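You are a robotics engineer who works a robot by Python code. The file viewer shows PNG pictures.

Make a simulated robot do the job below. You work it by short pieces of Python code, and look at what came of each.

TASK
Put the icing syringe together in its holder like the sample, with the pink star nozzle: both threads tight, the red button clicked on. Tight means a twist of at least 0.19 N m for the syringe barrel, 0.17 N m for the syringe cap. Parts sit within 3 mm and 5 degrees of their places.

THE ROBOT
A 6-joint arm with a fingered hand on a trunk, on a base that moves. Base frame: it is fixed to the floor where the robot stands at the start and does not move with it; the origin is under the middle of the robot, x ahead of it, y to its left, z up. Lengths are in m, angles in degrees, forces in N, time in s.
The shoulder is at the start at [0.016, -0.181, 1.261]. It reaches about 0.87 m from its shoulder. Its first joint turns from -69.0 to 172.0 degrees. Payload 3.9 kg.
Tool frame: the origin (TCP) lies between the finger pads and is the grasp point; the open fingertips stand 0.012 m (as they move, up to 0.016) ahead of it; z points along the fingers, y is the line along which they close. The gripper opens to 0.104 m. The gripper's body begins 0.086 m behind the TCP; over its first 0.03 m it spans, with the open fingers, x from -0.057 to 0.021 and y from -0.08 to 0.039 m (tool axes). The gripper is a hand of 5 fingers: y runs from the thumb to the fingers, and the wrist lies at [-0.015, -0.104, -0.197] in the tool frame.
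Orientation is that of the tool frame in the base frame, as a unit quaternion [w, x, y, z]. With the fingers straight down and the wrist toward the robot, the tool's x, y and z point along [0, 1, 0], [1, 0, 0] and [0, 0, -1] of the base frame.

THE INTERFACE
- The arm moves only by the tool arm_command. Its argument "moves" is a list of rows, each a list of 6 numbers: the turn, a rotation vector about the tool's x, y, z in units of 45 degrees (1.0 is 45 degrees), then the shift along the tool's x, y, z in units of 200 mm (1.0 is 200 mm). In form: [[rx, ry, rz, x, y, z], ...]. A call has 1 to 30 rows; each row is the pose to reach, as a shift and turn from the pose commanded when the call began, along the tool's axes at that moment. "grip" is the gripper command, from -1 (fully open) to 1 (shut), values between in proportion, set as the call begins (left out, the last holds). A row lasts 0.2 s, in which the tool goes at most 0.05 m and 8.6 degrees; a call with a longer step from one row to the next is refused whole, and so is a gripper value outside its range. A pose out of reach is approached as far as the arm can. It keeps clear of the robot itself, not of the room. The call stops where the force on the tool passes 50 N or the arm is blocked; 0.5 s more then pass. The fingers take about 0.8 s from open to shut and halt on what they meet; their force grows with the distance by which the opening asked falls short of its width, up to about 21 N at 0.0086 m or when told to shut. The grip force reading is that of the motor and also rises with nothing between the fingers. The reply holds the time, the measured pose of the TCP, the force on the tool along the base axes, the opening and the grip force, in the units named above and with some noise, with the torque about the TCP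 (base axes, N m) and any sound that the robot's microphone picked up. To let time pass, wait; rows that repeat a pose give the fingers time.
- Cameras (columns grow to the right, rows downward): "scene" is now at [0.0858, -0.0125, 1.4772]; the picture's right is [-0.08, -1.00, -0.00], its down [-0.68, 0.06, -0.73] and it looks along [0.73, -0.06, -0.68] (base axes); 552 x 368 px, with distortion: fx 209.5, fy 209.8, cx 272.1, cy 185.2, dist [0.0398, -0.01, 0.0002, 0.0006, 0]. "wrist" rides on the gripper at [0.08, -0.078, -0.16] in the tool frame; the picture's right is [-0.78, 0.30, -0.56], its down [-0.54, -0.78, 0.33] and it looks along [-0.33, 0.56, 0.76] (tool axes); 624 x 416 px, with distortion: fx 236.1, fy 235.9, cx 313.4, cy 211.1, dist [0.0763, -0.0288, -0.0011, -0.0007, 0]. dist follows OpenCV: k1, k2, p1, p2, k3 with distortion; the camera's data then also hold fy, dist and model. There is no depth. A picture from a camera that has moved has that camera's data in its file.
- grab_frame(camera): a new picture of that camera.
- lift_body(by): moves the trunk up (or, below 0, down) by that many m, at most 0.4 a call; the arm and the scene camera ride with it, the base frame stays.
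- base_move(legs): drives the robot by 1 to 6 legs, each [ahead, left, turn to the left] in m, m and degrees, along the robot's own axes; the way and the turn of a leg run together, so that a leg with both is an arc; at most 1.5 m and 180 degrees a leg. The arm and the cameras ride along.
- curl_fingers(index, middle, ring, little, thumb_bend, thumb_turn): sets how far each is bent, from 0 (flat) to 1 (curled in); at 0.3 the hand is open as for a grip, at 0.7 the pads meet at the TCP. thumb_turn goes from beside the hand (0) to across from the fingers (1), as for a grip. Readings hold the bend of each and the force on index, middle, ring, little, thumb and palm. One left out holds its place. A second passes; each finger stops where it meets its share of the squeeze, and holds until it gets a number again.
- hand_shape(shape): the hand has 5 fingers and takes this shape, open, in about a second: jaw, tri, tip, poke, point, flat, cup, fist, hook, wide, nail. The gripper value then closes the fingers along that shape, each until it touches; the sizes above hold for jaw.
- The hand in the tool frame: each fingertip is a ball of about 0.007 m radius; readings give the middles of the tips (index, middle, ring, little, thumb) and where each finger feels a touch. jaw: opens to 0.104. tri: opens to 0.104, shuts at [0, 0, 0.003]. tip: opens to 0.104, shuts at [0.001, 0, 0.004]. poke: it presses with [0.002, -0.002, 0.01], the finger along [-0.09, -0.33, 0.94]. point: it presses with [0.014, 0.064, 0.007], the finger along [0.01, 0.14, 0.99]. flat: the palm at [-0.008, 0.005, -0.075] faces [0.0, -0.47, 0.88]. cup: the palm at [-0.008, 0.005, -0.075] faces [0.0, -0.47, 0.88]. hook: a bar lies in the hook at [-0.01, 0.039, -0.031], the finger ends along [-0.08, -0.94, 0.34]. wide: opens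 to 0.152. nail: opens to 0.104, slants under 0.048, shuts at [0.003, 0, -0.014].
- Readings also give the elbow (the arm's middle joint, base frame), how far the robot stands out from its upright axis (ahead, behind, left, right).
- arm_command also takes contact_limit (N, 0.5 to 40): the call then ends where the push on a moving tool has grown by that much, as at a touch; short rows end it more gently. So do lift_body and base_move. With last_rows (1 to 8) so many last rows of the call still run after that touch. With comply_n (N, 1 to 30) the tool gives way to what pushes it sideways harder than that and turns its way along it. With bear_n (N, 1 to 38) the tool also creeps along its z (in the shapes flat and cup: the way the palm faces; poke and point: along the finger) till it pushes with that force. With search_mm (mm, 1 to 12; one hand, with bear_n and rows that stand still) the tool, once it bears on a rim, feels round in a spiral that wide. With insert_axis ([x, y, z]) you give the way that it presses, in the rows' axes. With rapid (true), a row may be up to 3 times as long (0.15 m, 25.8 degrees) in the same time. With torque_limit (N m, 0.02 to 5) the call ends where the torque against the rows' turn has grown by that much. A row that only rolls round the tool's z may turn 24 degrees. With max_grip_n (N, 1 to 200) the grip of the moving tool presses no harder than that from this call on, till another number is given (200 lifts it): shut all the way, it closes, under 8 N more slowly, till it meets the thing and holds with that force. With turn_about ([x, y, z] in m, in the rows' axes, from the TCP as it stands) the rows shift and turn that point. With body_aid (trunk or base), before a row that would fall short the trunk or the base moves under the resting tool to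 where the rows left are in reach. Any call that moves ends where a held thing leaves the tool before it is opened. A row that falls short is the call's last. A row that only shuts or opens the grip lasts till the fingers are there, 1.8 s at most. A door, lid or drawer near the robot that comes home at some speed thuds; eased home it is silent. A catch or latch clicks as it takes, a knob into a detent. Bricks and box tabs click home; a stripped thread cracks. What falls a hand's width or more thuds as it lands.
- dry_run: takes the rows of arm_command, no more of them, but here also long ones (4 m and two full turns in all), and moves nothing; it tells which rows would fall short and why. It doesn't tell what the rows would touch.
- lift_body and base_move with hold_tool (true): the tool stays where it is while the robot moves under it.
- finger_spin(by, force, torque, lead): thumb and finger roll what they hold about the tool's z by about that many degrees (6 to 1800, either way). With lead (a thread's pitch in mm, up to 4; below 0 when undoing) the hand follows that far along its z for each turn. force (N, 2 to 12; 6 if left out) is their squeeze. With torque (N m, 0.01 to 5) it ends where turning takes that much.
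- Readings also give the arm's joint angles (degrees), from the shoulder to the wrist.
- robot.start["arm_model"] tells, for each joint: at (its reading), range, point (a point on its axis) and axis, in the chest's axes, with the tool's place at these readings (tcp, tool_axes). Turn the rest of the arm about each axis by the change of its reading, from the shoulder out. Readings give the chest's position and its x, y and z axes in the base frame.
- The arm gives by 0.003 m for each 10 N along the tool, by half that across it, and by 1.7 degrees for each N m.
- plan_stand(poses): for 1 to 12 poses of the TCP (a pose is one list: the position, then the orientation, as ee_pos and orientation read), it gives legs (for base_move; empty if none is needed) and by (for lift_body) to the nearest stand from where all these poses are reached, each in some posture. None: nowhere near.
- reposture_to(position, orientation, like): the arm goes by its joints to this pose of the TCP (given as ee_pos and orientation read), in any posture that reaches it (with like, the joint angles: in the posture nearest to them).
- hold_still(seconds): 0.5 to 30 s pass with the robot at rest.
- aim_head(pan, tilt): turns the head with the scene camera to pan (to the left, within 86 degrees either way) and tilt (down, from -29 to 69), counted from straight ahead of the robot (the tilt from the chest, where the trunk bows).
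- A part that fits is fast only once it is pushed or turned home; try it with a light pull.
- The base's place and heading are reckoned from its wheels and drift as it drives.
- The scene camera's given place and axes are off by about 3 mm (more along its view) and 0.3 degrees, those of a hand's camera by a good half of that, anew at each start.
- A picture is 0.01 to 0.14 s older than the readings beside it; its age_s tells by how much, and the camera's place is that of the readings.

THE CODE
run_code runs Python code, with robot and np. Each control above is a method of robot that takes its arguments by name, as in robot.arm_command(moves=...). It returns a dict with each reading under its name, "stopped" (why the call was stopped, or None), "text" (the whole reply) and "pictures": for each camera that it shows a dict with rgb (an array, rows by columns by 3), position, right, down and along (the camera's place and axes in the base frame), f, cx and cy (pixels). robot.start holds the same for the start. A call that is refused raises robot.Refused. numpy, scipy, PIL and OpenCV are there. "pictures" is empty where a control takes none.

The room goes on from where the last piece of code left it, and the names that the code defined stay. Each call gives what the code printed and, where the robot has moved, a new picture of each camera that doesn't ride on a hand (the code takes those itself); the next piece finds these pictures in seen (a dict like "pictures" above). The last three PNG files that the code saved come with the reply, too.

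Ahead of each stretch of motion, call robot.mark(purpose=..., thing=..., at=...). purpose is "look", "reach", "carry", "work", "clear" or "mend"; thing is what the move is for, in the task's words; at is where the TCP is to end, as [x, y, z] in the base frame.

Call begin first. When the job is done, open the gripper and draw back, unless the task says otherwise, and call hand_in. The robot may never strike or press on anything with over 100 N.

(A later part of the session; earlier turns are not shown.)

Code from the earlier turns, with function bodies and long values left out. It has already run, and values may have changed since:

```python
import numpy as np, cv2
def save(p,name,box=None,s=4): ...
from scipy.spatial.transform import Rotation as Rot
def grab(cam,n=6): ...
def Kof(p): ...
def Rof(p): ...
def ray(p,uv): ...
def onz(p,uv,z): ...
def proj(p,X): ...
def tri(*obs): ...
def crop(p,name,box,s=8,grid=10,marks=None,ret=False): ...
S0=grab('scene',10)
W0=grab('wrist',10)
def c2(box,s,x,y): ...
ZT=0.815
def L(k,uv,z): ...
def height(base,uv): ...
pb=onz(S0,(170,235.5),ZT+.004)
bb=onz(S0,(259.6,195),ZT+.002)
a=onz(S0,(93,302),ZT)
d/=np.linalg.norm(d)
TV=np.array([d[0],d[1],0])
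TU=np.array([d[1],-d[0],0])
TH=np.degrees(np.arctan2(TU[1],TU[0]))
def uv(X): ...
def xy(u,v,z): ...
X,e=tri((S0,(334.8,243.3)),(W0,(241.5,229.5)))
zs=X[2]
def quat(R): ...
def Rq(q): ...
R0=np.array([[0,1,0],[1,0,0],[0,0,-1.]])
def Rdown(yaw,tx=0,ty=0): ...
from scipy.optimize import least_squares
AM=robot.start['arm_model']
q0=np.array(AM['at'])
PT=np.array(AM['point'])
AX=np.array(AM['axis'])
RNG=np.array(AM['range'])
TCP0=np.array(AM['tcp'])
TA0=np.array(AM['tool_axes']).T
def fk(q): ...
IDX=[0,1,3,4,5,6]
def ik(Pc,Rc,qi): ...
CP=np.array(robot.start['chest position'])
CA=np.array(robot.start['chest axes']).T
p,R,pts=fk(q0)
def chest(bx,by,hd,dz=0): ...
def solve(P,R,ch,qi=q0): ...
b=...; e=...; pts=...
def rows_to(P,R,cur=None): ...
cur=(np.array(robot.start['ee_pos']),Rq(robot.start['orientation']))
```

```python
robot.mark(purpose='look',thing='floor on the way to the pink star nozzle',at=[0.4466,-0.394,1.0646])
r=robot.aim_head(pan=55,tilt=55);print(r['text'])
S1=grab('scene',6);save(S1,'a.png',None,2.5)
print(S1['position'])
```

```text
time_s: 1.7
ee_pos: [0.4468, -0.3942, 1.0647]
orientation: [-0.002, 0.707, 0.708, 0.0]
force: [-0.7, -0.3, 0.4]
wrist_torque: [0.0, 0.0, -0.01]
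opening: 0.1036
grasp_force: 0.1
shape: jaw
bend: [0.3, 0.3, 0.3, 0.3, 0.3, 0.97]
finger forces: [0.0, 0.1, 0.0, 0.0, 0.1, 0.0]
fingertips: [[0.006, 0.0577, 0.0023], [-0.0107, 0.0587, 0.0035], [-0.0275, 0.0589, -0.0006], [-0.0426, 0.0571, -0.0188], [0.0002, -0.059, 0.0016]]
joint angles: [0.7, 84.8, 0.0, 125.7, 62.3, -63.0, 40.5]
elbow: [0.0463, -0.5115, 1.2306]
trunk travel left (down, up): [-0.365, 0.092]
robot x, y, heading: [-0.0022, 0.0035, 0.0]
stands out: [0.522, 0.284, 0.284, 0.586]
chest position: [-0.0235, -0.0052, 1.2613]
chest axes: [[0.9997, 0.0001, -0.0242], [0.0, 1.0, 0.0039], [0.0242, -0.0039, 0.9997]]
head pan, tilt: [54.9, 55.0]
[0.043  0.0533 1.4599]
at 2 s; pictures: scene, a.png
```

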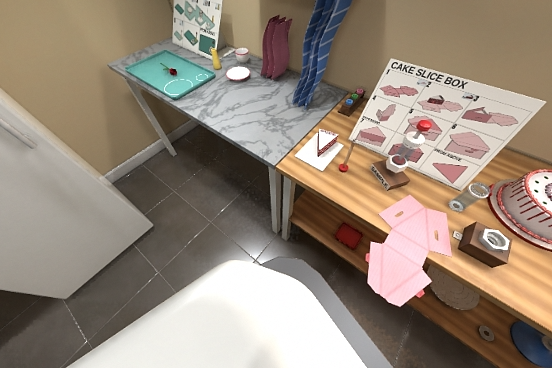

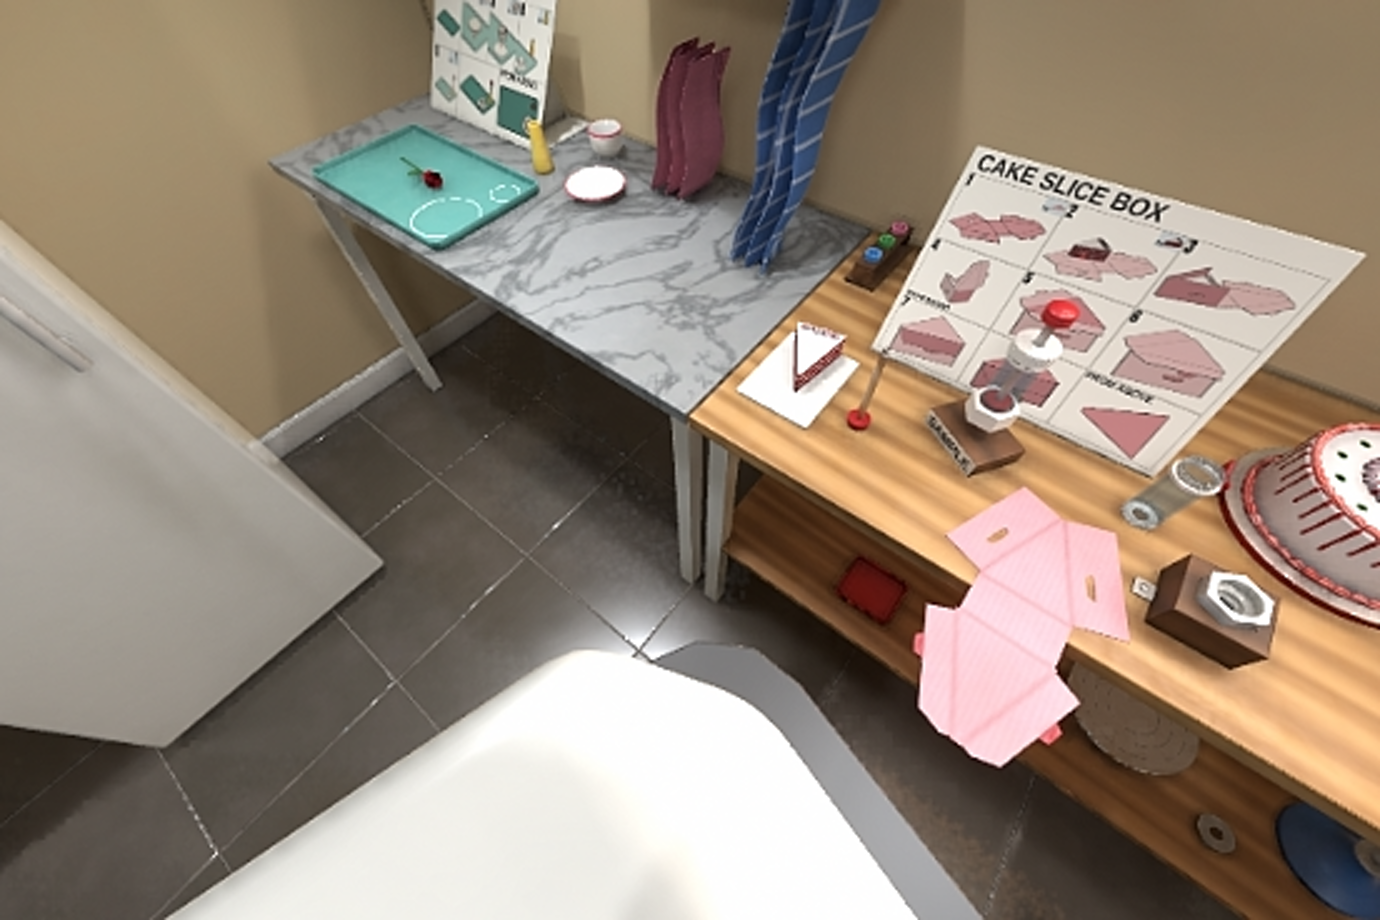

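```python
for k,(p,z) in dict(fr1=((153,226),0),fr2=((66,298),0),leg2=((276,232),0),leg1=((286,240),0),corner=((276,166),ZT),towel=((306,108),0.83),towel2=((294,103),0.83),pink=((360,91.5),.865),blue=((349,102),.865),ptip=((400,306),ZT),p2=((367,281),ZT),p3=((431,281),ZT)).items(): print(k,uv(onz(S1,p,z)))
for k,a,b in [('pink',(129,167.5),(359.8,91.3)),('blue',(126.3,181),(349,101.8))]:
    X,e=tri((S0,a),(S1,b));print(k,uv(X),e)
for u in [0.9,1.0,1.09]:
    for px in [(45,65),(30,100),(82,215)]:
        o,d=ray(S0,px);print(u,px,uv(o+d*(u-o@TU)/(d@TU)))
crop(S1,'a.png',(320,70,380,130),16)
for (bu,bv,hd) in [(0.22,0.62,45),(0.24,0.62,45),(0.22,0.62,60),(0.19,0.5,60)]:
  b=xy(bu,bv,0)
  for yaw in [-60,-45,-20,0,30]:
    for dz in [0,-0.1]:
        q,e,pts=solve(xy(1.047,0.31,0.865),Rdown(TH+yaw),chest(b[0],b[1],TH+hd,dz),[20,70,0,60,50,-60,40]);print(bu,bv,hd,yaw,dz,q.round(0),round(e,3),uv(pts[3]).round(2))
```

```text
fr1 [-0.0181  1.1612  0.    ]
fr2 [-0.6166  1.1663  0.    ]
leg2 [0.5099 0.4068 0.    ]
leg1 [0.5071 0.314  0.    ]
corner [0.4733 0.3711 0.815 ]
towel [0.8336 0.4705 0.83  ]
towel2 [0.8315 0.5393 0.83  ]
pink [1.0466 0.31   0.865 ]
blue [0.9428 0.3132 0.865 ]
ptip [ 0.2987 -0.1748  0.815 ]
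p2 [ 0.3017 -0.0847  0.815 ]
p3 [ 0.4106 -0.2181  0.815 ]
pink [1.0736 0.3186 0.849 ] [0.0003, 0.0003]
blue [0.9994 0.331  0.828 ] [0.0001, 0.0001]
0.9 (45, 65) [0.9    0.3043 1.3188]
0.9 (30, 100) [0.9    0.3881 1.2369]
0.9 (82, 215) [0.9    0.505  0.7758]
1.0 (45, 65) [1.     0.3457 1.2995]
1.0 (30, 100) [1.     0.4398 1.2076]
1.0 (82, 215) [1.     0.5709 0.6904]
1.09 (45, 65) [1.09   0.383  1.2822]
1.09 (30, 100) [1.09   0.4863 1.1813]
1.09 (82, 215) [1.09   0.6302 0.6135]
0.22 0.62 45 -60 0 [ 52.  46.   0.  10.  -9. -54.  74.] 0.015 [0.67 0.47 1.14]
0.22 0.62 45 -60 -0.1 [ 57.  50.   0.  22.  -8. -71.  66.] 0.0 [0.68 0.46 1.07]
0.22 0.62 45 -45 0 [ 51.  48.   0.  12.  -2. -48.  57.] 0.003 [0.67 0.46 1.14]
0.22 0.62 45 -45 -0.1 [ 39.  55.   0.  42.  11. -72.  56.] 0.0 [0.65 0.41 1.03]
0.22 0.62 45 -20 0 [ 32.  54.   0.  33.  27. -48.  29.] 0.0 [0.64 0.4  1.11]
0.22 0.62 45 -20 -0.1 [ 22.  65.   0.  54.  36. -62.  38.] 0.0 [0.63 0.35 1.04]
0.22 0.62 45 0 0 [ 43.  56.   0.  20.  45. -44. -10.] 0.0 [0.66 0.41 1.14]
0.22 0.62 45 0 -0.1 [ 20.  69.   0.  52.  55. -56.  12.] 0.0 [0.63 0.33 1.06]
0.22 0.62 45 30 0 [ 39.  61.   0.  22.  70. -51. -50.] 0.025 [0.66 0.39 1.15]
0.22 0.62 45 30 -0.1 [ 53.  64.   0.  22.  59. -64. -47.] 0.009 [0.67 0.38 1.1 ]
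0.24 0.62 45 -60 0 [ 52.  46.   0.  10.  -9. -57.  73.] 0.001 [0.69 0.47 1.14]
0.24 0.62 45 -60 -0.1 [ 39.  54.   0.  44.   5. -82.  70.] 0.0 [0.67 0.41 1.02]
0.24 0.62 45 -45 0 [ 30.  51.   0.  38.  11. -62.  63.] 0.0 [0.65 0.41 1.09]
0.24 0.62 45 -45 -0.1 [ 25.  61.   0.  56.  21. -77.  64.] 0.0 [0.65 0.36 1.02]
0.24 0.62 45 -20 0 [ 15.  58.   0.  50.  33. -51.  41.] 0.0 [0.63 0.35 1.1 ]
0.24 0.62 45 -20 -0.1 [  2.  75.   0.  66.  48. -58.  51.] 0.0 [0.63 0.3  1.07]
0.24 0.62 45 0 0 [ 14.  62.   0.  47.  54. -45.  11.] 0.0 [0.64 0.34 1.12]
0.24 0.62 45 0 -0.1 [-11.  83.   0.  64.  73. -42.  28.] 0.0 [0.63 0.28 1.12]
0.24 0.62 45 30 0 [ 38.  61.   0.  22.  73. -54. -50.] 0.012 [0.67 0.38 1.15]
0.24 0.62 45 30 -0.1 [ 33.  70.   0.  37.  75. -64. -37.] 0.0 [0.66 0.34 1.08]
0.22 0.62 60 -60 0 [ 25.  62.   0.  17.  20. -57.  74.] 0.001 [0.69 0.48 1.13]
0.22 0.62 60 -60 -0.1 [-24.  86.   0.  48.  65. -66.  91.] 0.008 [0.68 0.39 1.13]
0.22 0.62 60 -45 0 [-15.  71.   0.  45.  48. -51.  79.] 0.0 [0.66 0.39 1.15]
0.22 0.62 60 -45 -0.1 [-26.  87.   0.  45.  72. -57.  74.] 0.021 [0.68 0.39 1.13]
0.22 0.62 60 -20 0 [-50.  84.   0.  52.  77. -21.  66.] 0.0 [0.67 0.37 1.21]
0.22 0.62 60 -20 -0.1 [-66. 100.   0.  30. 147. -35.  16.] 0.028 [0.7  0.43 1.16]
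0.22 0.62 60 0 0 [-34.  80.   0.  42. 109. -24.   5.] 0.0 [0.67 0.37 1.2 ]
0.22 0.62 60 0 -0.1 [-60.  96.   0.  25. 164. -39. -21.] 0.018 [0.7  0.42 1.15]
0.22 0.62 60 30 0 [ -2.  75.   0.  18. 119. -46. -57.] 0.022 [0.68 0.4  1.17]
0.22 0.62 60 30 -0.1 [  2.  84.   0.  15. 116. -58. -54.] 0.006 [0.69 0.41 1.12]
0.19 0.5 60 -60 0 [ 45.  53.   0.  12.  -1. -60.  81.] 0.011 [0.67 0.43 1.14]
0.19 0.5 60 -60 -0.1 [ 40.  59.   0.  32.   6. -80.  76.] 0.0 [0.67 0.39 1.05]
0.19 0.5 60 -45 0 [ 31.  56.   0.  26.  12. -59.  69.] 0.0 [0.66 0.39 1.11]
0.19 0.5 60 -45 -0.1 [ 14.  69.   0.  52.  30. -76.  75.] 0.0 [0.65 0.32 1.05]
0.19 0.5 60 -20 0 [  3.  65.   0.  47.  39. -49.  55.] 0.0 [0.64 0.3  1.12]
0.19 0.5 60 -20 -0.1 [-20.  86.   0.  59.  64. -50.  64.] 0.011 [0.66 0.28 1.13]
0.19 0.5 60 0 0 [ -4.  69.   0.  48.  60. -38.  29.] 0.0 [0.64 0.29 1.14]
0.19 0.5 60 0 -0.1 [-25.  90.   0.  53.  89. -38.  30.] 0.016 [0.66 0.28 1.15]
0.19 0.5 60 30 0 [ 24.  68.   0.  22.  84. -47. -41.] 0.009 [0.66 0.34 1.16]
0.19 0.5 60 30 -0.1 [-10.  86.   0.  41. 113. -45. -28.] 0.0 [0.66 0.28 1.13]
at 2 s; pictures: a.png
```

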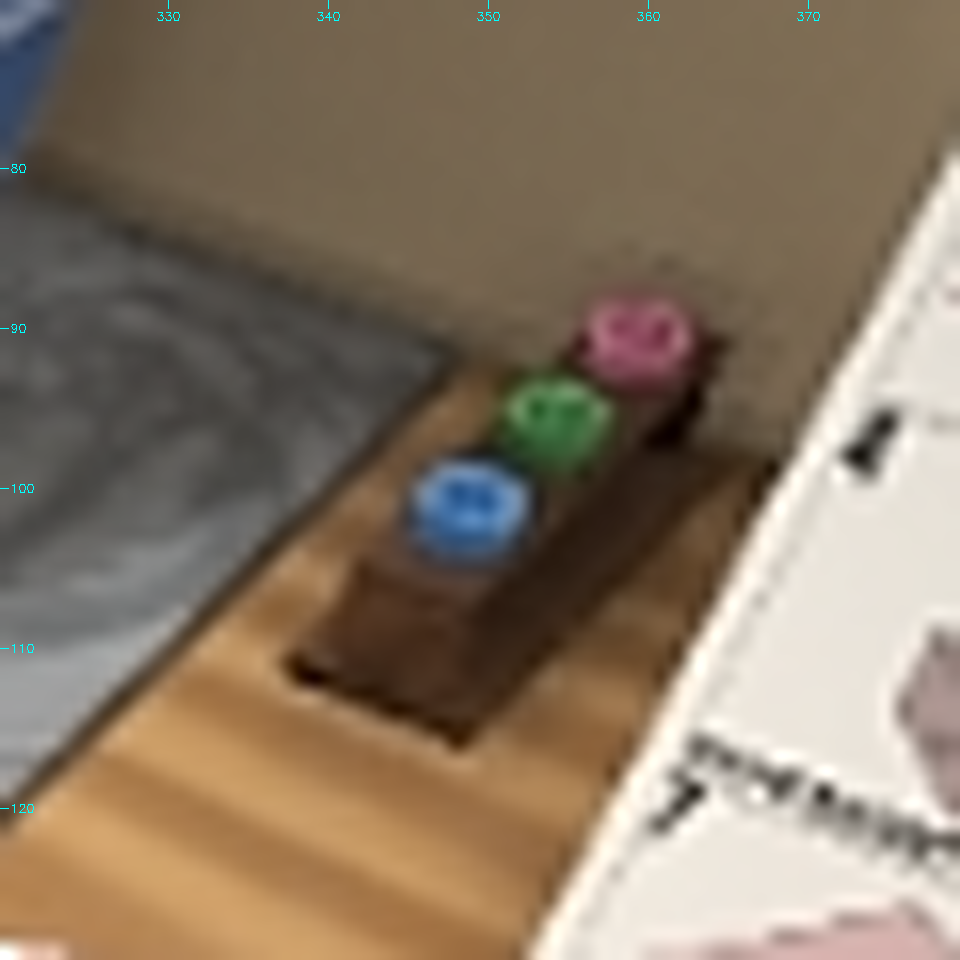

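```python
import re
for z in [1.0,0.865,0.75]:
  for x in np.arange(0.72,0.92,0.02):
    t=robot.dry_run(moves=[rows_to([x,-0.195,z],Rdown(0),cur)])['text'].split('\n')[0]
    m=re.search(r'trunk moved by (\S+)',t)
    print(z,round(x,2),'ok' if 'every' in t else (m.group(1) if m else 'no'),end=' | ')
  print()
for yaw,tx,ty in [(0,0,0),(-20,0,0),(20,0,0)]:
    r=robot.plan_stand(poses=[list(xy(1.047,0.31,0.865))+quat(Rdown(TH+yaw)),list(xy(0.8,0.31,0.98))+quat(Rdown(TH+yaw))]); print(yaw,r['text'],uv(np.r_[r['legs'][0][:2],0]))
```

```text
1.0 0.72 ok | 1.0 0.74 ok | 1.0 0.76 -0.05 | 1.0 0.78 -0.15 | 1.0 0.8 no | 1.0 0.82 no | 1.0 0.84 -0.15; | 1.0 0.86 no | 1.0 0.88 no | 1.0 0.9 no | 1.0 0.92 no | 
0.865 0.72 ok | 0.865 0.74 -0.15 | 0.865 0.76 -0.2 | 0.865 0.78 -0.25 | 0.865 0.8 -0.3 | 0.865 0.82 -0.25 | 0.865 0.84 -0.3 | 0.865 0.86 -0.3; | 0.865 0.88 -0.3; | 0.865 0.9 -0.3; | 0.865 0.92 -0.15; | 
0.75 0.72 -0.15 | 0.75 0.74 -0.2 | 0.75 0.76 -0.2 | 0.75 0.78 -0.25 | 0.75 0.8 -0.3 | 0.75 0.82 -0.35 | 0.75 0.84 -0.3 | 0.75 0.86 -0.35 | 0.75 0.88 -0.3; | 0.75 0.9 -0.3; | 0.75 0.92 -0.15; | 
0 legs: [[0.075, 0.375, 0.0], [0.0, 0.0, 60.0]]
by: -0.3 [0.1771 0.3389 0.    ]
-20 legs: [[0.225, 0.15, 0.0], [0.0, 0.0, 90.0]]
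by: -0.3 [0.258  0.0809 0.    ]
20 legs: [[0.075, 0.375, 0.0], [0.0, 0.0, 60.0]]
by: -0.3 [0.1771 0.3389 0.    ]
at 2 s; pictures: scene
```

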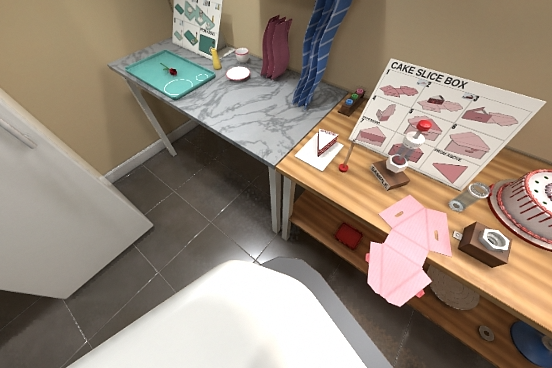

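```python
from scipy.spatial.transform import Slerp
ST={'r':r0} if False else {}
def upd(r):
    if 'ee_pos' in r: ST['r']=r
    return r
def pose():
    r=ST['r']; return np.array(r['ee_pos']),Rq(r['orientation'])
def chnow():
    r=ST['r']; return np.array(r['chest position']),np.array(r['chest axes']).T
def brief(r,extra=()):
    ks=['time_s','ee_pos','force','wrist_torque','opening','grasp_force','finger forces','joint angles']+list(extra)
    print('stopped:',r['stopped'],'| '+' | '.join(f"{k}: {r[k]}" for k in ks if k in r))
    other=[l for l in r['text'].split('\n') if l.split(':')[0] not in ('time_s','ee_pos','orientation','force','wrist_torque','opening','grasp_force','shape','bend','finger forces','fingertips','joint angles','elbow','trunk travel left (down, up)','robot x, y, heading','stands out','chest position','chest axes','head pan, tilt')]
    if other: print('   ',' / '.join(other))
def path(wps,start=None,v=0.04,w=7.0,blend=0.04,ease=True):
    P0,Rs=start if start is not None else pose()
    Ps=[np.array(P0,float)]+[np.array(p,float) for p,_ in wps]; Rl=[Rs]+[R for _,R in wps]
    cost=[max(np.linalg.norm(Ps[i+1]-Ps[i])/v,np.degrees(Rot.from_matrix(Rl[i].T@Rl[i+1]).magnitude())/w,1e-3) for i in range(len(wps))]
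    T=np.r_[0,np.cumsum(cost)]; sl=Slerp(T,Rot.from_matrix(np.array(Rl))); Ps=np.array(Ps)
    lin=lambda t: np.array([np.interp(t,T,Ps[:,k]) for k in range(3)]).T
    tot=T[-1]; n=max(int(np.ceil(tot))+(2 if ease and tot>1.5 else 0),1)
    sp=np.ones(n)
    if ease and n>=4: sp[0]=sp[-1]=0.35; sp[1]=sp[-2]=0.75
    ts=np.cumsum(sp)/sp.sum()*tot; out=[]
    for t in ts:
        h=min(blend/v,t,tot-t)
        p=lin(np.linspace(t-h,t+h,9)).mean(0)
        out.append((p,sl(min(t,tot)).as_matrix()))
    return out
def check(ps,ch=None,qi=None,verbose=True):
    ch=ch or chnow(); q=np.array(qi if qi is not None else ST['r']['joint angles'],float)
    for i,(P,R) in enumerate(ps):
        q,e,pts=solve(P,R,ch,q)
        if verbose and (i%verbose==0 or i==len(ps)-1): print(i,uv(P).round(3),q.round(0),round(e,4),'elb',uv(pts[3]).round(2),'wr',uv(pts[5]).round(2))
    return q
def go(wps,grip=None,v=0.04,w=7.0,blend=0.04,hold=0,start=None,ease=True,show=True,**kw):
    cur=start if start is not None else pose()
    ps=path(wps,cur,v,w,blend,ease); ps+= [ps[-1]]*hold
    while ps:
        chunk,ps=ps[:30],ps[30:]
        a=dict(moves=[[float(x) for x in rows_to(P,R,cur)] for P,R in chunk],**kw)
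        if grip is not None: a['grip']=float(grip)
        r=upd(robot.arm_command(**a)); cur=chunk[-1]
        if r['stopped']: break
    ST['cmd']=cur if not r['stopped'] else pose()
    if show: brief(r)
    return r
ST['r']=robot.start
BA=(0.18,0.48,50); b=xy(BA[0],BA[1],0); hd=TH+BA[2]
Rz=Rot.from_euler('z',hd,degrees=True).as_matrix()
Ppre=Rz.T@(xy(0.72,0.31,1.10)-b)+np.array([-0.0022,0.0035,0]); Rpre=Rz.T@Rdown(TH); print(Ppre)
ps=path([(Ppre,Rpre)]); q=check(ps,verbose=2)
print(robot.dry_run(moves=[rows_to(P,R,pose()) for P,R in ps])['text'])
for dz in [-0.08,-0.15]:
    print(dz)
    ps=path([(xy(0.9,0.31,0.95),Rdown(TH)),(xy(1.047,0.31,0.92),Rdown(TH)),(xy(1.047,0.31,0.865),Rdown(TH))],start=(xy(0.72,0.31,1.10+dz),Rdown(TH)))
    check(ps,chest(b[0],b[1],hd,dz),q,2)
```

```text
[ 0.2147 -0.5194  1.1   ]
0 [ 0.307 -0.506  1.066] [  3.  82.   0. 126.  61. -68.  41.] 0.007 elb [-0.1  -0.5   1.21] wr [ 0.21 -0.49  1.27]
2 [ 0.252 -0.518  1.074] [  6.  79.   0. 129.  57. -85.  51.] 0.0399 elb [-0.09 -0.5   1.2 ] wr [ 0.21 -0.47  1.28]
4 [ 0.189 -0.531  1.082] [   9.   75.    0.  133.   50. -105.   61.] 0.0724 elb [-0.09 -0.5   1.18] wr [ 0.2  -0.44  1.29]
6 [ 0.126 -0.545  1.091] [   6.   79.    0.  135.   50. -115.   74.] 0.1028 elb [-0.09 -0.5   1.2 ] wr [ 0.2  -0.43  1.29]
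8 [ 0.071 -0.556  1.098] [   2.   90.    0.  133.   61. -115.   86.] 0.1331 elb [-0.1  -0.5   1.26] wr [ 0.21 -0.45  1.3 ]
9 [ 0.06  -0.559  1.1  ] [   2.   92.    0.  132.   63. -115.   88.] 0.1394 elb [-0.1  -0.5   1.27] wr [ 0.21 -0.45  1.3 ]
would fall short: row 1, 2, 3, 4, 5, 6, 7, 8, 9, 10 (row 1: the arm can't take that pose from this posture; short by 0.011 m and 2.0 degrees; the last pose is in reach with the trunk moved by -0.35 m; with body_aid the robot looks for a place from which the rows are in reach)
fingertips at the last pose, as now bent (base frame): [[0.257, -0.559, 1.099], [0.244, -0.571, 1.098], [0.231, -0.582, 1.102], [0.219, -0.59, 1.121], [0.177, -0.474, 1.1]]
-0.08
0 [0.733 0.31  1.015] [   2.   89.    0.  128.   59. -115.   83.] 0.1363 elb [0.61 0.19 1.17] wr [0.7  0.48 1.21]
2 [0.796 0.31  0.99 ] [   6.   81.    0.  110.   51. -109.   66.] 0.1166 elb [0.61 0.19 1.13] wr [0.78 0.44 1.2 ]
4 [0.869 0.31  0.962] [  2.  84.   0.  93.  58. -86.  55.] 0.0831 elb [0.61 0.19 1.15] wr [0.86 0.38 1.17]
6 [0.944 0.31  0.941] [ -4.  85.   0.  82.  61. -66.  49.] 0.0387 elb [0.6  0.18 1.15] wr [0.89 0.32 1.15]
8 [1.019 0.31  0.924] [ 18.  68.   0.  67.  45. -65.  32.] 0.0 elb [0.61 0.23 1.07] wr [0.91 0.3  1.12]
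10 [1.047 0.31  0.879] [ 37.  57.   0.  46.  33. -61.  17.] 0.0 elb [0.63 0.3  1.05] wr [0.94 0.3  1.08]
11 [1.047 0.31  0.865] [ 37.  56.   0.  44.  33. -59.  16.] 0.0 elb [0.63 0.3  1.05] wr [0.94 0.3  1.06]
-0.15
0 [0.733 0.31  0.95 ] [   4.   89.    0.  127.   61. -115.   82.] 0.1361 elb [0.61 0.19 1.11] wr [0.7  0.48 1.15]
2 [0.799 0.31  0.95 ] [  13.   82.    0.  108.   55. -112.   61.] 0.1133 elb [0.61 0.19 1.07] wr [0.79 0.43 1.17]
4 [0.875 0.31  0.95 ] [ 14.  84.   0.  91.  60. -94.  48.] 0.077 elb [0.61 0.19 1.09] wr [0.86 0.36 1.17]
6 [0.949 0.31  0.94 ] [ 10.  85.   0.  81.  61. -77.  42.] 0.0351 elb [0.61 0.19 1.09] wr [0.89 0.32 1.15]
8 [1.021 0.31  0.923] [ 29.  70.   0.  67.  44. -75.  27.] 0.0 elb [0.62 0.24 1.02] wr [0.92 0.3  1.12]
10 [1.047 0.31  0.878] [ 42.  60.   0.  51.  33. -70.  16.] 0.0 elb [0.64 0.29 1.  ] wr [0.94 0.3  1.08]
11 [1.047 0.31  0.865] [ 40.  59.   0.  51.  33. -68.  17.] 0.0 elb [0.63 0.29 1.  ] wr [0.94 0.3  1.06]
at 2 s; pictures: scene
```

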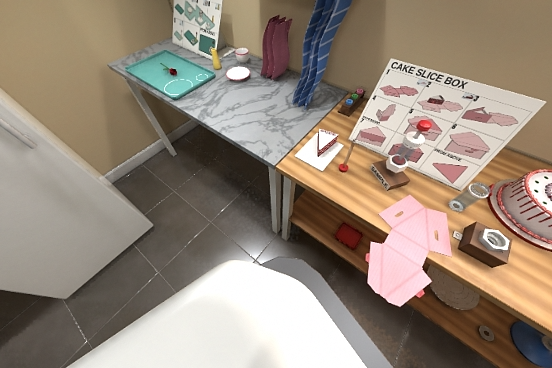

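```python
def basepose():
    return np.array(ST['r']['robot x, y, heading'],float)
def legs_to(targets,b=None):
    b=basepose() if b is None else np.array(b,float); out=[]
    for (u,v,h) in targets:
        t=xy(u,v,0)[:2]; th=np.radians(TH+h-b[2]); d=t-b[:2]
        a=-np.radians(b[2])-th/2; k=1 if abs(th)<1e-6 else (th/2)/np.sin(th/2)
        dd=k*np.array([np.cos(a)*d[0]-np.sin(a)*d[1],np.sin(a)*d[0]+np.cos(a)*d[1]])
        out.append([float(dd[0]),float(dd[1]),float(np.degrees(th))]); b=np.array([t[0],t[1],TH+h])
    return out
lg=legs_to([(0.02,0.25,22),(0.09,0.52,22)]);print(lg)
robot.mark(purpose='reach',thing='pink star nozzle',at=[0.919,0.59,0.865])
r=upd(robot.base_move(legs=lg));brief(r,['robot x, y, heading'])
print(uv(np.r_[basepose()[:2],0]),uv(pose()[0]))
r=upd(robot.aim_head(pan=-38,tilt=35))
S2=grab('scene',8);W2=grab('wrist',8)
save(S2,'a.png',None,2.5);save(W2,'b.png',None,2)
```

```text
[[0.034007607253712976, 0.24927354273627472, 38.280553046347485], [0.16604665004197133, 0.22411717919391874, 0.0]]
stopped: None | time_s: 6.1 | ee_pos: [0.5308, 0.4971, 1.0665] | force: [-0.5, -0.7, 0.5] | wrist_torque: [-0.02, 0.03, 0.01] | opening: 0.1036 | grasp_force: 0.0 | finger forces: [0.0, 0.1, 0.1, 0.0, 0.0, 0.0] | joint angles: [0.6, 84.8, 0.0, 125.6, 62.3, -63.0, 40.5] | robot x, y, heading: [-0.0664, 0.5126, 40.2]
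[0.08   0.5107 0.    ] [0.6489 0.3284 1.0665]
at 8 s; pictures: scene, a.png, b.png
```

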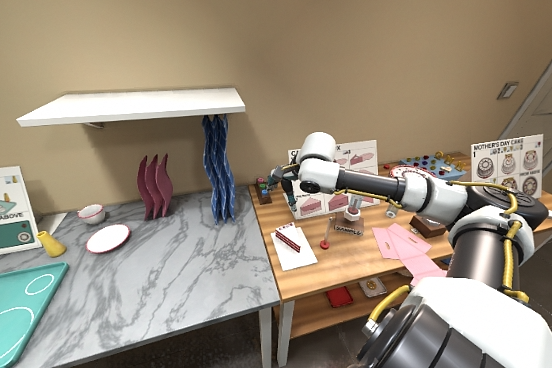

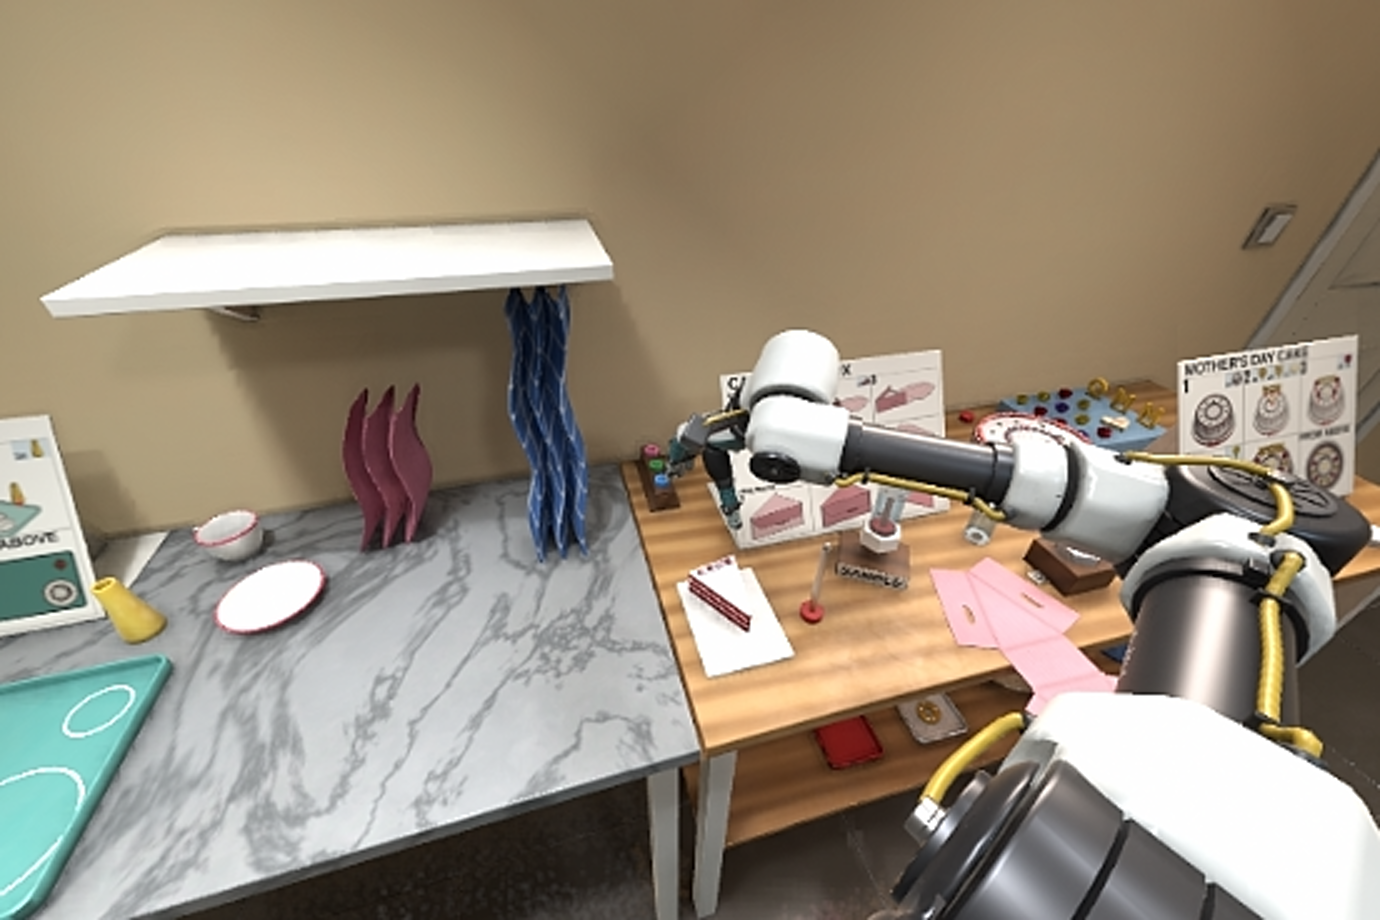

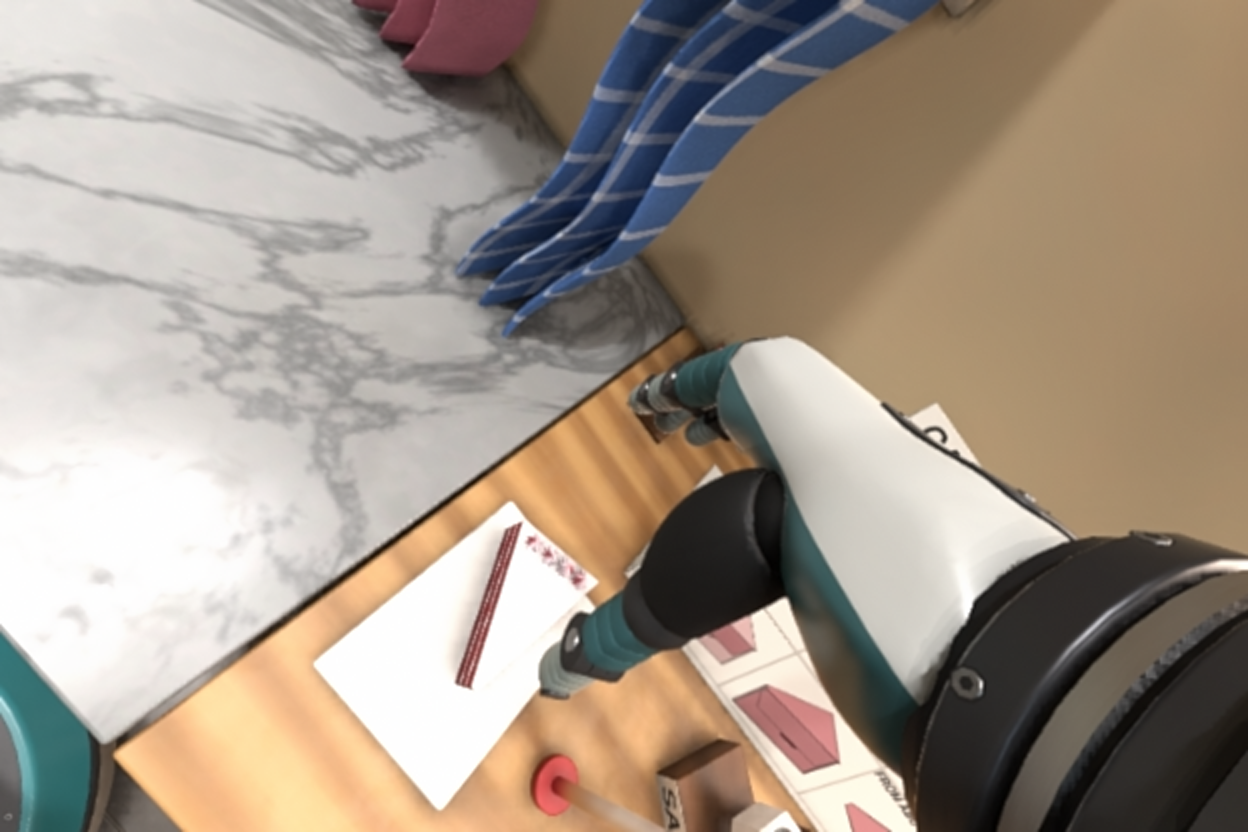

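```python
crop(S2,'a.png',(235,160,295,220),16)
crop(S2,'b.png',(360,140,440,190),14)
crop(S2,'c.png',(270,180,400,270),9)
for k,a,b in [('towel tip',(233.5,222.5),(252.5,168)),('corner',(280,299),(57,372)),('napkin FL',(282.5,270.5),(157,332)),('napkin FR',(317.5,262.5),(220.5,404.5)),('plunger base',(324.5,244.7),(277,392.5)),('table BL',(248,185),(342,163))]:
    X,e=tri((S2,a),(W2,b));print(k,uv(X),e)
for k,a,b in [('pink',(260.3,180.3),(129,167.5)),('blue',(264.3,191.7),(126.3,181)),('plunger',(324.5,244.7),(170,235.5)),('btn',(386.3,166.3),(283,142.5)),('napkin FL',(282.5,270.5),(109,269.5)),('shelf BR',(235,87.5),(42,60)),('sign TL',(288.3,149.5),(129.5,134))]:
    X,e=tri((S2,a),(S0,b));print(k,uv(X),e)
for k,p,z in [('shelfFR',(244.5,106),1.29),('wall',(200,191),ZT),('wall2',(385,162),ZT),('btn',(386.3,166.3),ZT+.012)]: print(k,uv(onz(S2,p,z)))
```

```text
towel tip [0.8385 0.4799 0.8034] [0.0019, 0.0019]
corner [0.4711 0.3731 0.8191] [0.0014, 0.0014]
napkin FL [0.5533 0.3405 0.8299] [0.0017, 0.0017]
napkin FR [0.5556 0.2118 0.8268] [0.0005, 0.0005]
plunger base [0.6119 0.1603 0.8385] [0.0002, 0.0002]
table BL [1.0683 0.3784 0.8252] [0.0028, 0.0028]
pink [1.0598 0.314  0.8558] [0.0013, 0.0013]
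blue [0.9588 0.315  0.8561] [0.0006, 0.0006]
plunger [0.6197 0.154  0.8255] [0.0009, 0.0009]
btn [ 1.087  -0.4891  0.8079] [0.0031, 0.0031]
napkin FL [0.563  0.3388 0.8148] [0.0005, 0.0005]
shelf BR [1.1271 0.3975 1.2908] [0.0008, 0.0008]
sign TL [0.9436 0.2104 1.0754] [0.002, 0.002]
shelfFR [0.8658 0.3962 1.29  ]
wall [1.0921 0.6256 0.815 ]
wall2 [ 1.1302 -0.5103  0.815 ]
btn [ 1.0663 -0.4657  0.827 ]
at 8 s; pictures: a.png, b.png, c.png
```

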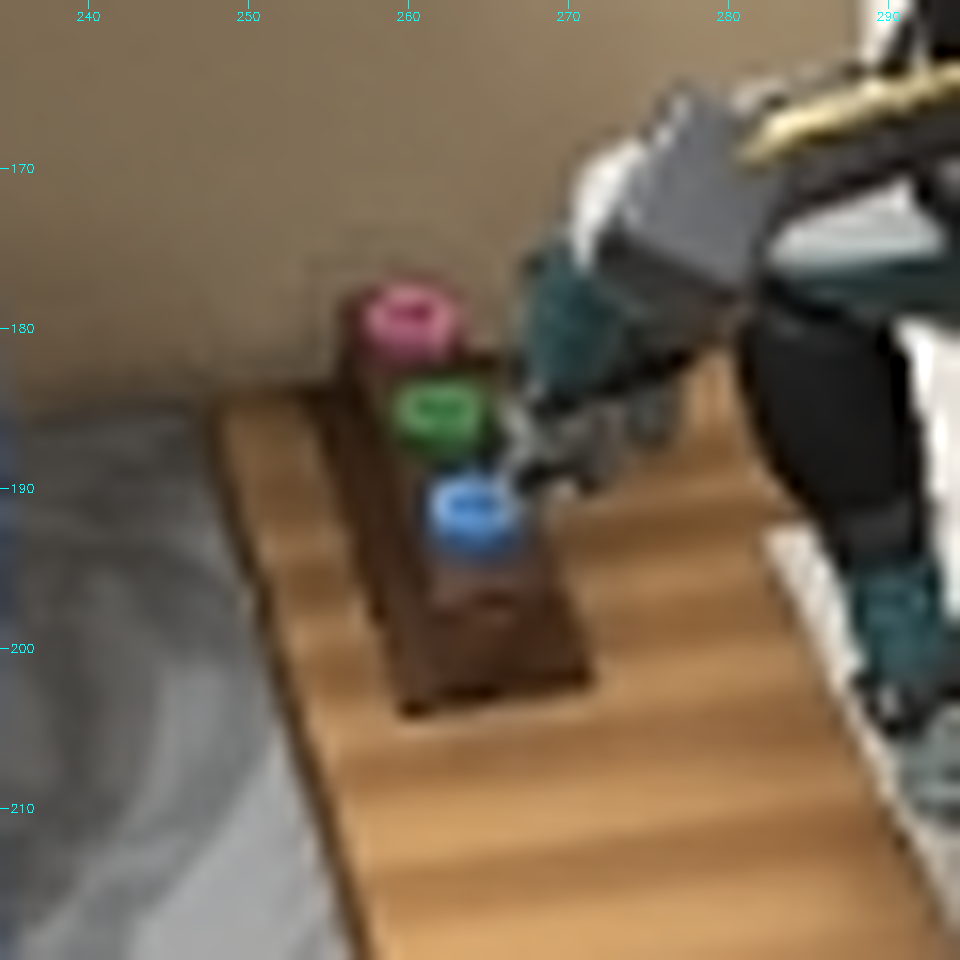

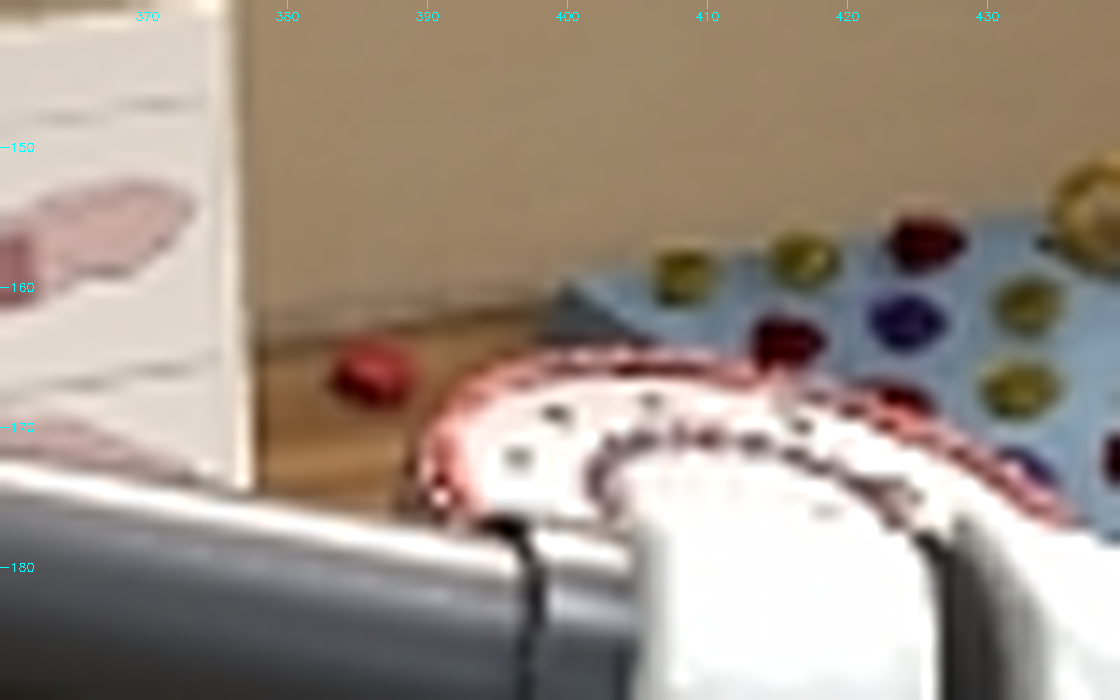

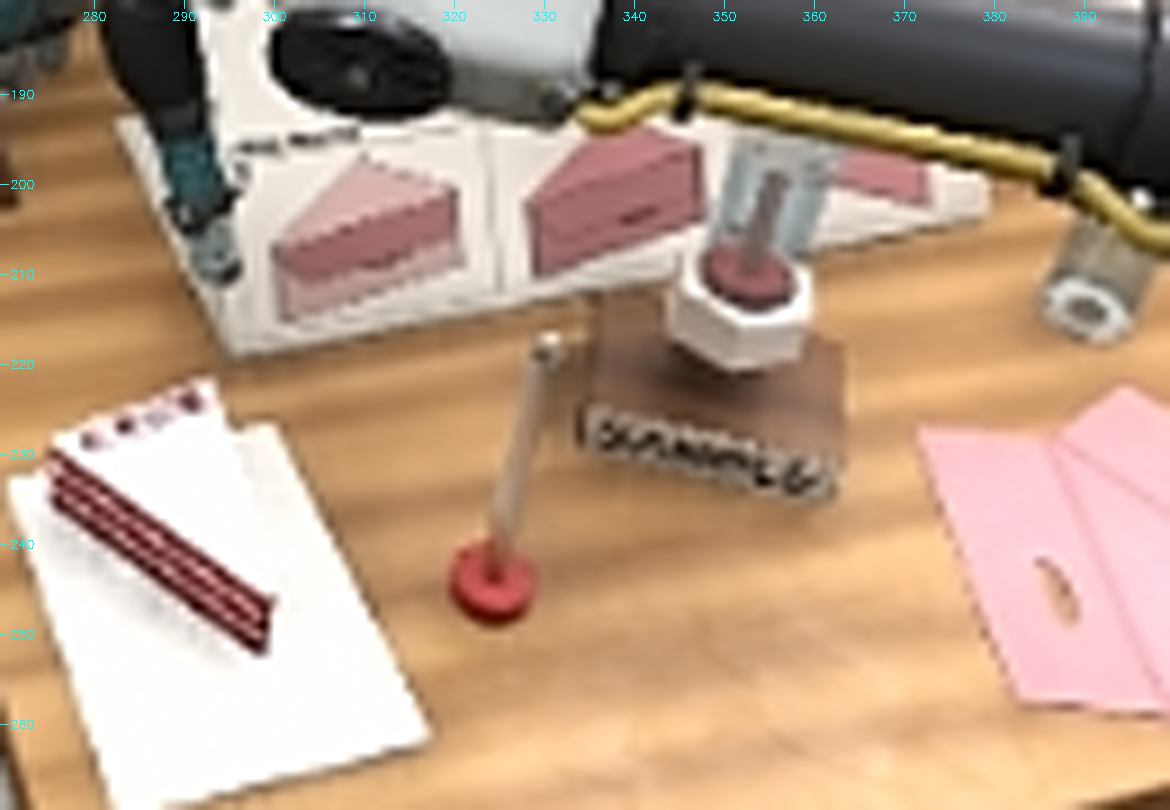

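```python
robot.mark(purpose='reach',thing='pink star nozzle',at=list(xy(1.05,0.312,0.858)))
r=upd(robot.lift_body(by=-0.12));brief(r,['chest position','chest axes','elbow','stands out','trunk travel left (down, up)'])
r=upd(robot.hand_shape(shape='tip'));brief(r,['fingertips','bend'])
print(uv(pose()[0]),pose()[1])
cp,ca=chnow();print('shoulder',uv(cp+ca@PT[1]))
W3=grab('wrist',8);S3=grab('scene',6);save(W3,'a.png',None,2)
for px in [(306,108),(309,80),(311,60),(309,35),(316,0)]:
    o,d=ray(S1,px);print(px,uv(o+d*(0.53-o@TV)/(d@TV)))
for px in [(252,168),(310,122),(325,92),(345,62),(380,30),(420,0)]:
    o,d=ray(W2,px);print(px,uv(o+d*(0.475-o@TV)/(d@TV)))
```

```text
stopped: None | time_s: 10.2 | ee_pos: [0.5342, 0.5024, 0.902] | force: [-0.5, 0.1, -0.1] | wrist_torque: [0.01, -0.01, 0.0] | opening: 0.1036 | grasp_force: 0.1 | finger forces: [0.0, 0.0, 0.0, 0.0, 0.0, 0.1] | joint angles: [3.8, 80.1, 0.0, 125.6, 61.2, -67.5, 38.2] | chest position: [-0.0599, 0.5109, 1.1407] | chest axes: [[0.7604, 0.6387, -0.1179], [-0.6428, 0.766, 0.0037], [0.0927, 0.073, 0.993]] | elbow: [0.3132, 0.1669, 1.0778] | stands out: [0.531, 0.307, 0.294, 0.585] | trunk travel left (down, up): [-0.245, 0.212]
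stopped: None | time_s: 11.1 | ee_pos: [0.5345, 0.501, 0.9026] | force: [-0.4, -0.7, -0.4] | wrist_torque: [0.03, -0.02, -0.02] | opening: 0.103 | grasp_force: 0.1 | finger forces: [0.0, 0.0, 0.0, 0.1, 0.1, 0.0] | joint angles: [3.7, 80.4, 0.0, 125.6, 61.3, -67.4, 38.3] | fingertips: [[0.0004, 0.0578, 0.0024], [-0.0095, -0.0029, -0.0419], [-0.0253, -0.0077, -0.0513], [-0.037, -0.0082, -0.056], [0.0002, -0.059, 0.0016]] | bend: [0.31, 0.9, 0.92, 0.92, 0.3, 0.97]
[0.6535 0.3311 0.9026] [[-0.6433  0.762  -0.0744]
 [ 0.7656  0.6409 -0.0557]
 [ 0.0053 -0.0928 -0.9957]]
shoulder [0.192  0.3614 1.1375]
(306, 108) [0.9409 0.53   0.7431]
(309, 80) [0.9342 0.53   0.9006]
(311, 60) [0.9289 0.53   0.9922]
(309, 35) [0.888  0.53   1.0988]
(316, 0) [0.9098 0.53   1.1976]
(252, 168) [0.8252 0.475  0.8187]
(310, 122) [0.9222 0.475  0.9286]
(325, 92) [0.8786 0.475  1.0185]
(345, 62) [0.8656 0.475  1.0742]
(380, 30) [0.8944 0.475  1.1168]
(420, 0) [0.9419 0.475  1.154 ]
at 11 s; pictures: scene, a.png
```

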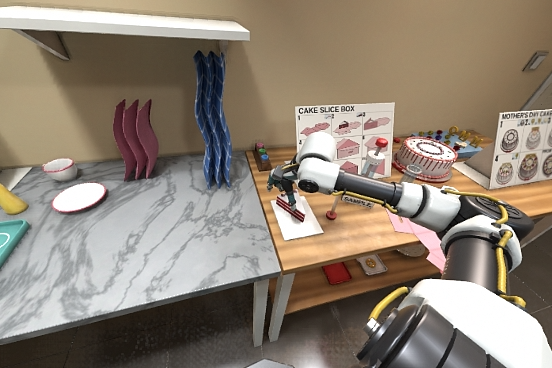

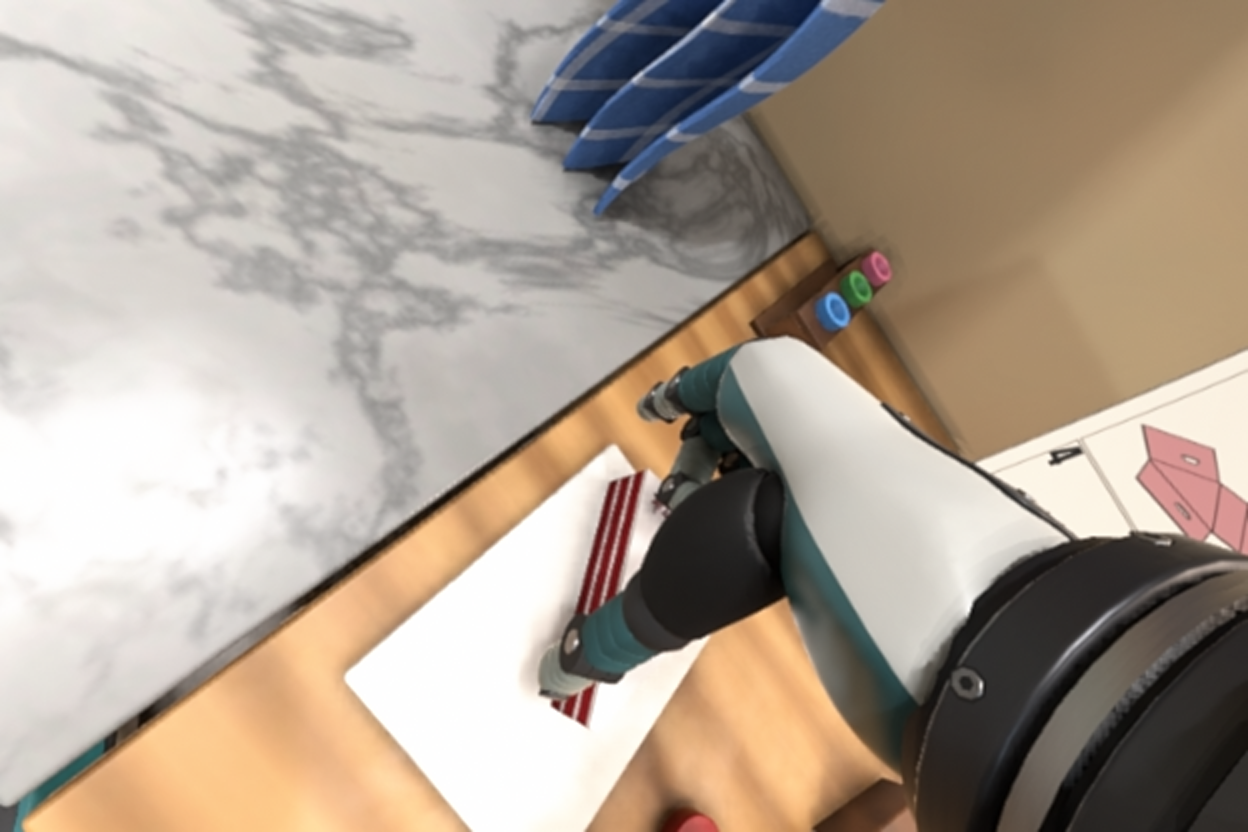

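```python
crop(W3,'a.png',(365,100,485,200),10)
crop(S3,'b.png',(240,130,340,250),9)
for k,a,b in [('slice tip top',(234,343),(295,363)),('slice BL top',(258,261),(320,236)),('napkin FL',(157,332),(172.5,339)),('towel',(252.5,168),(298,107)),('tblBL',(342,163),(405,115))]:
    X,e=tri((W2,a),(W3,b));print(k,uv(X),e)
```

```text
slice tip top [0.6018 0.2693 0.8773] [0.0002, 0.0002]
slice BL top [0.6932 0.3284 0.8719] [0.0007, 0.0007]
napkin FL [0.5527 0.3391 0.8315] [0.0002, 0.0002]
towel [0.8289 0.4758 0.8147] [0.0002, 0.0002]
tblBL [1.0791 0.3775 0.8133] [0.0005, 0.0005]
at 11 s; pictures: a.png, b.png
```

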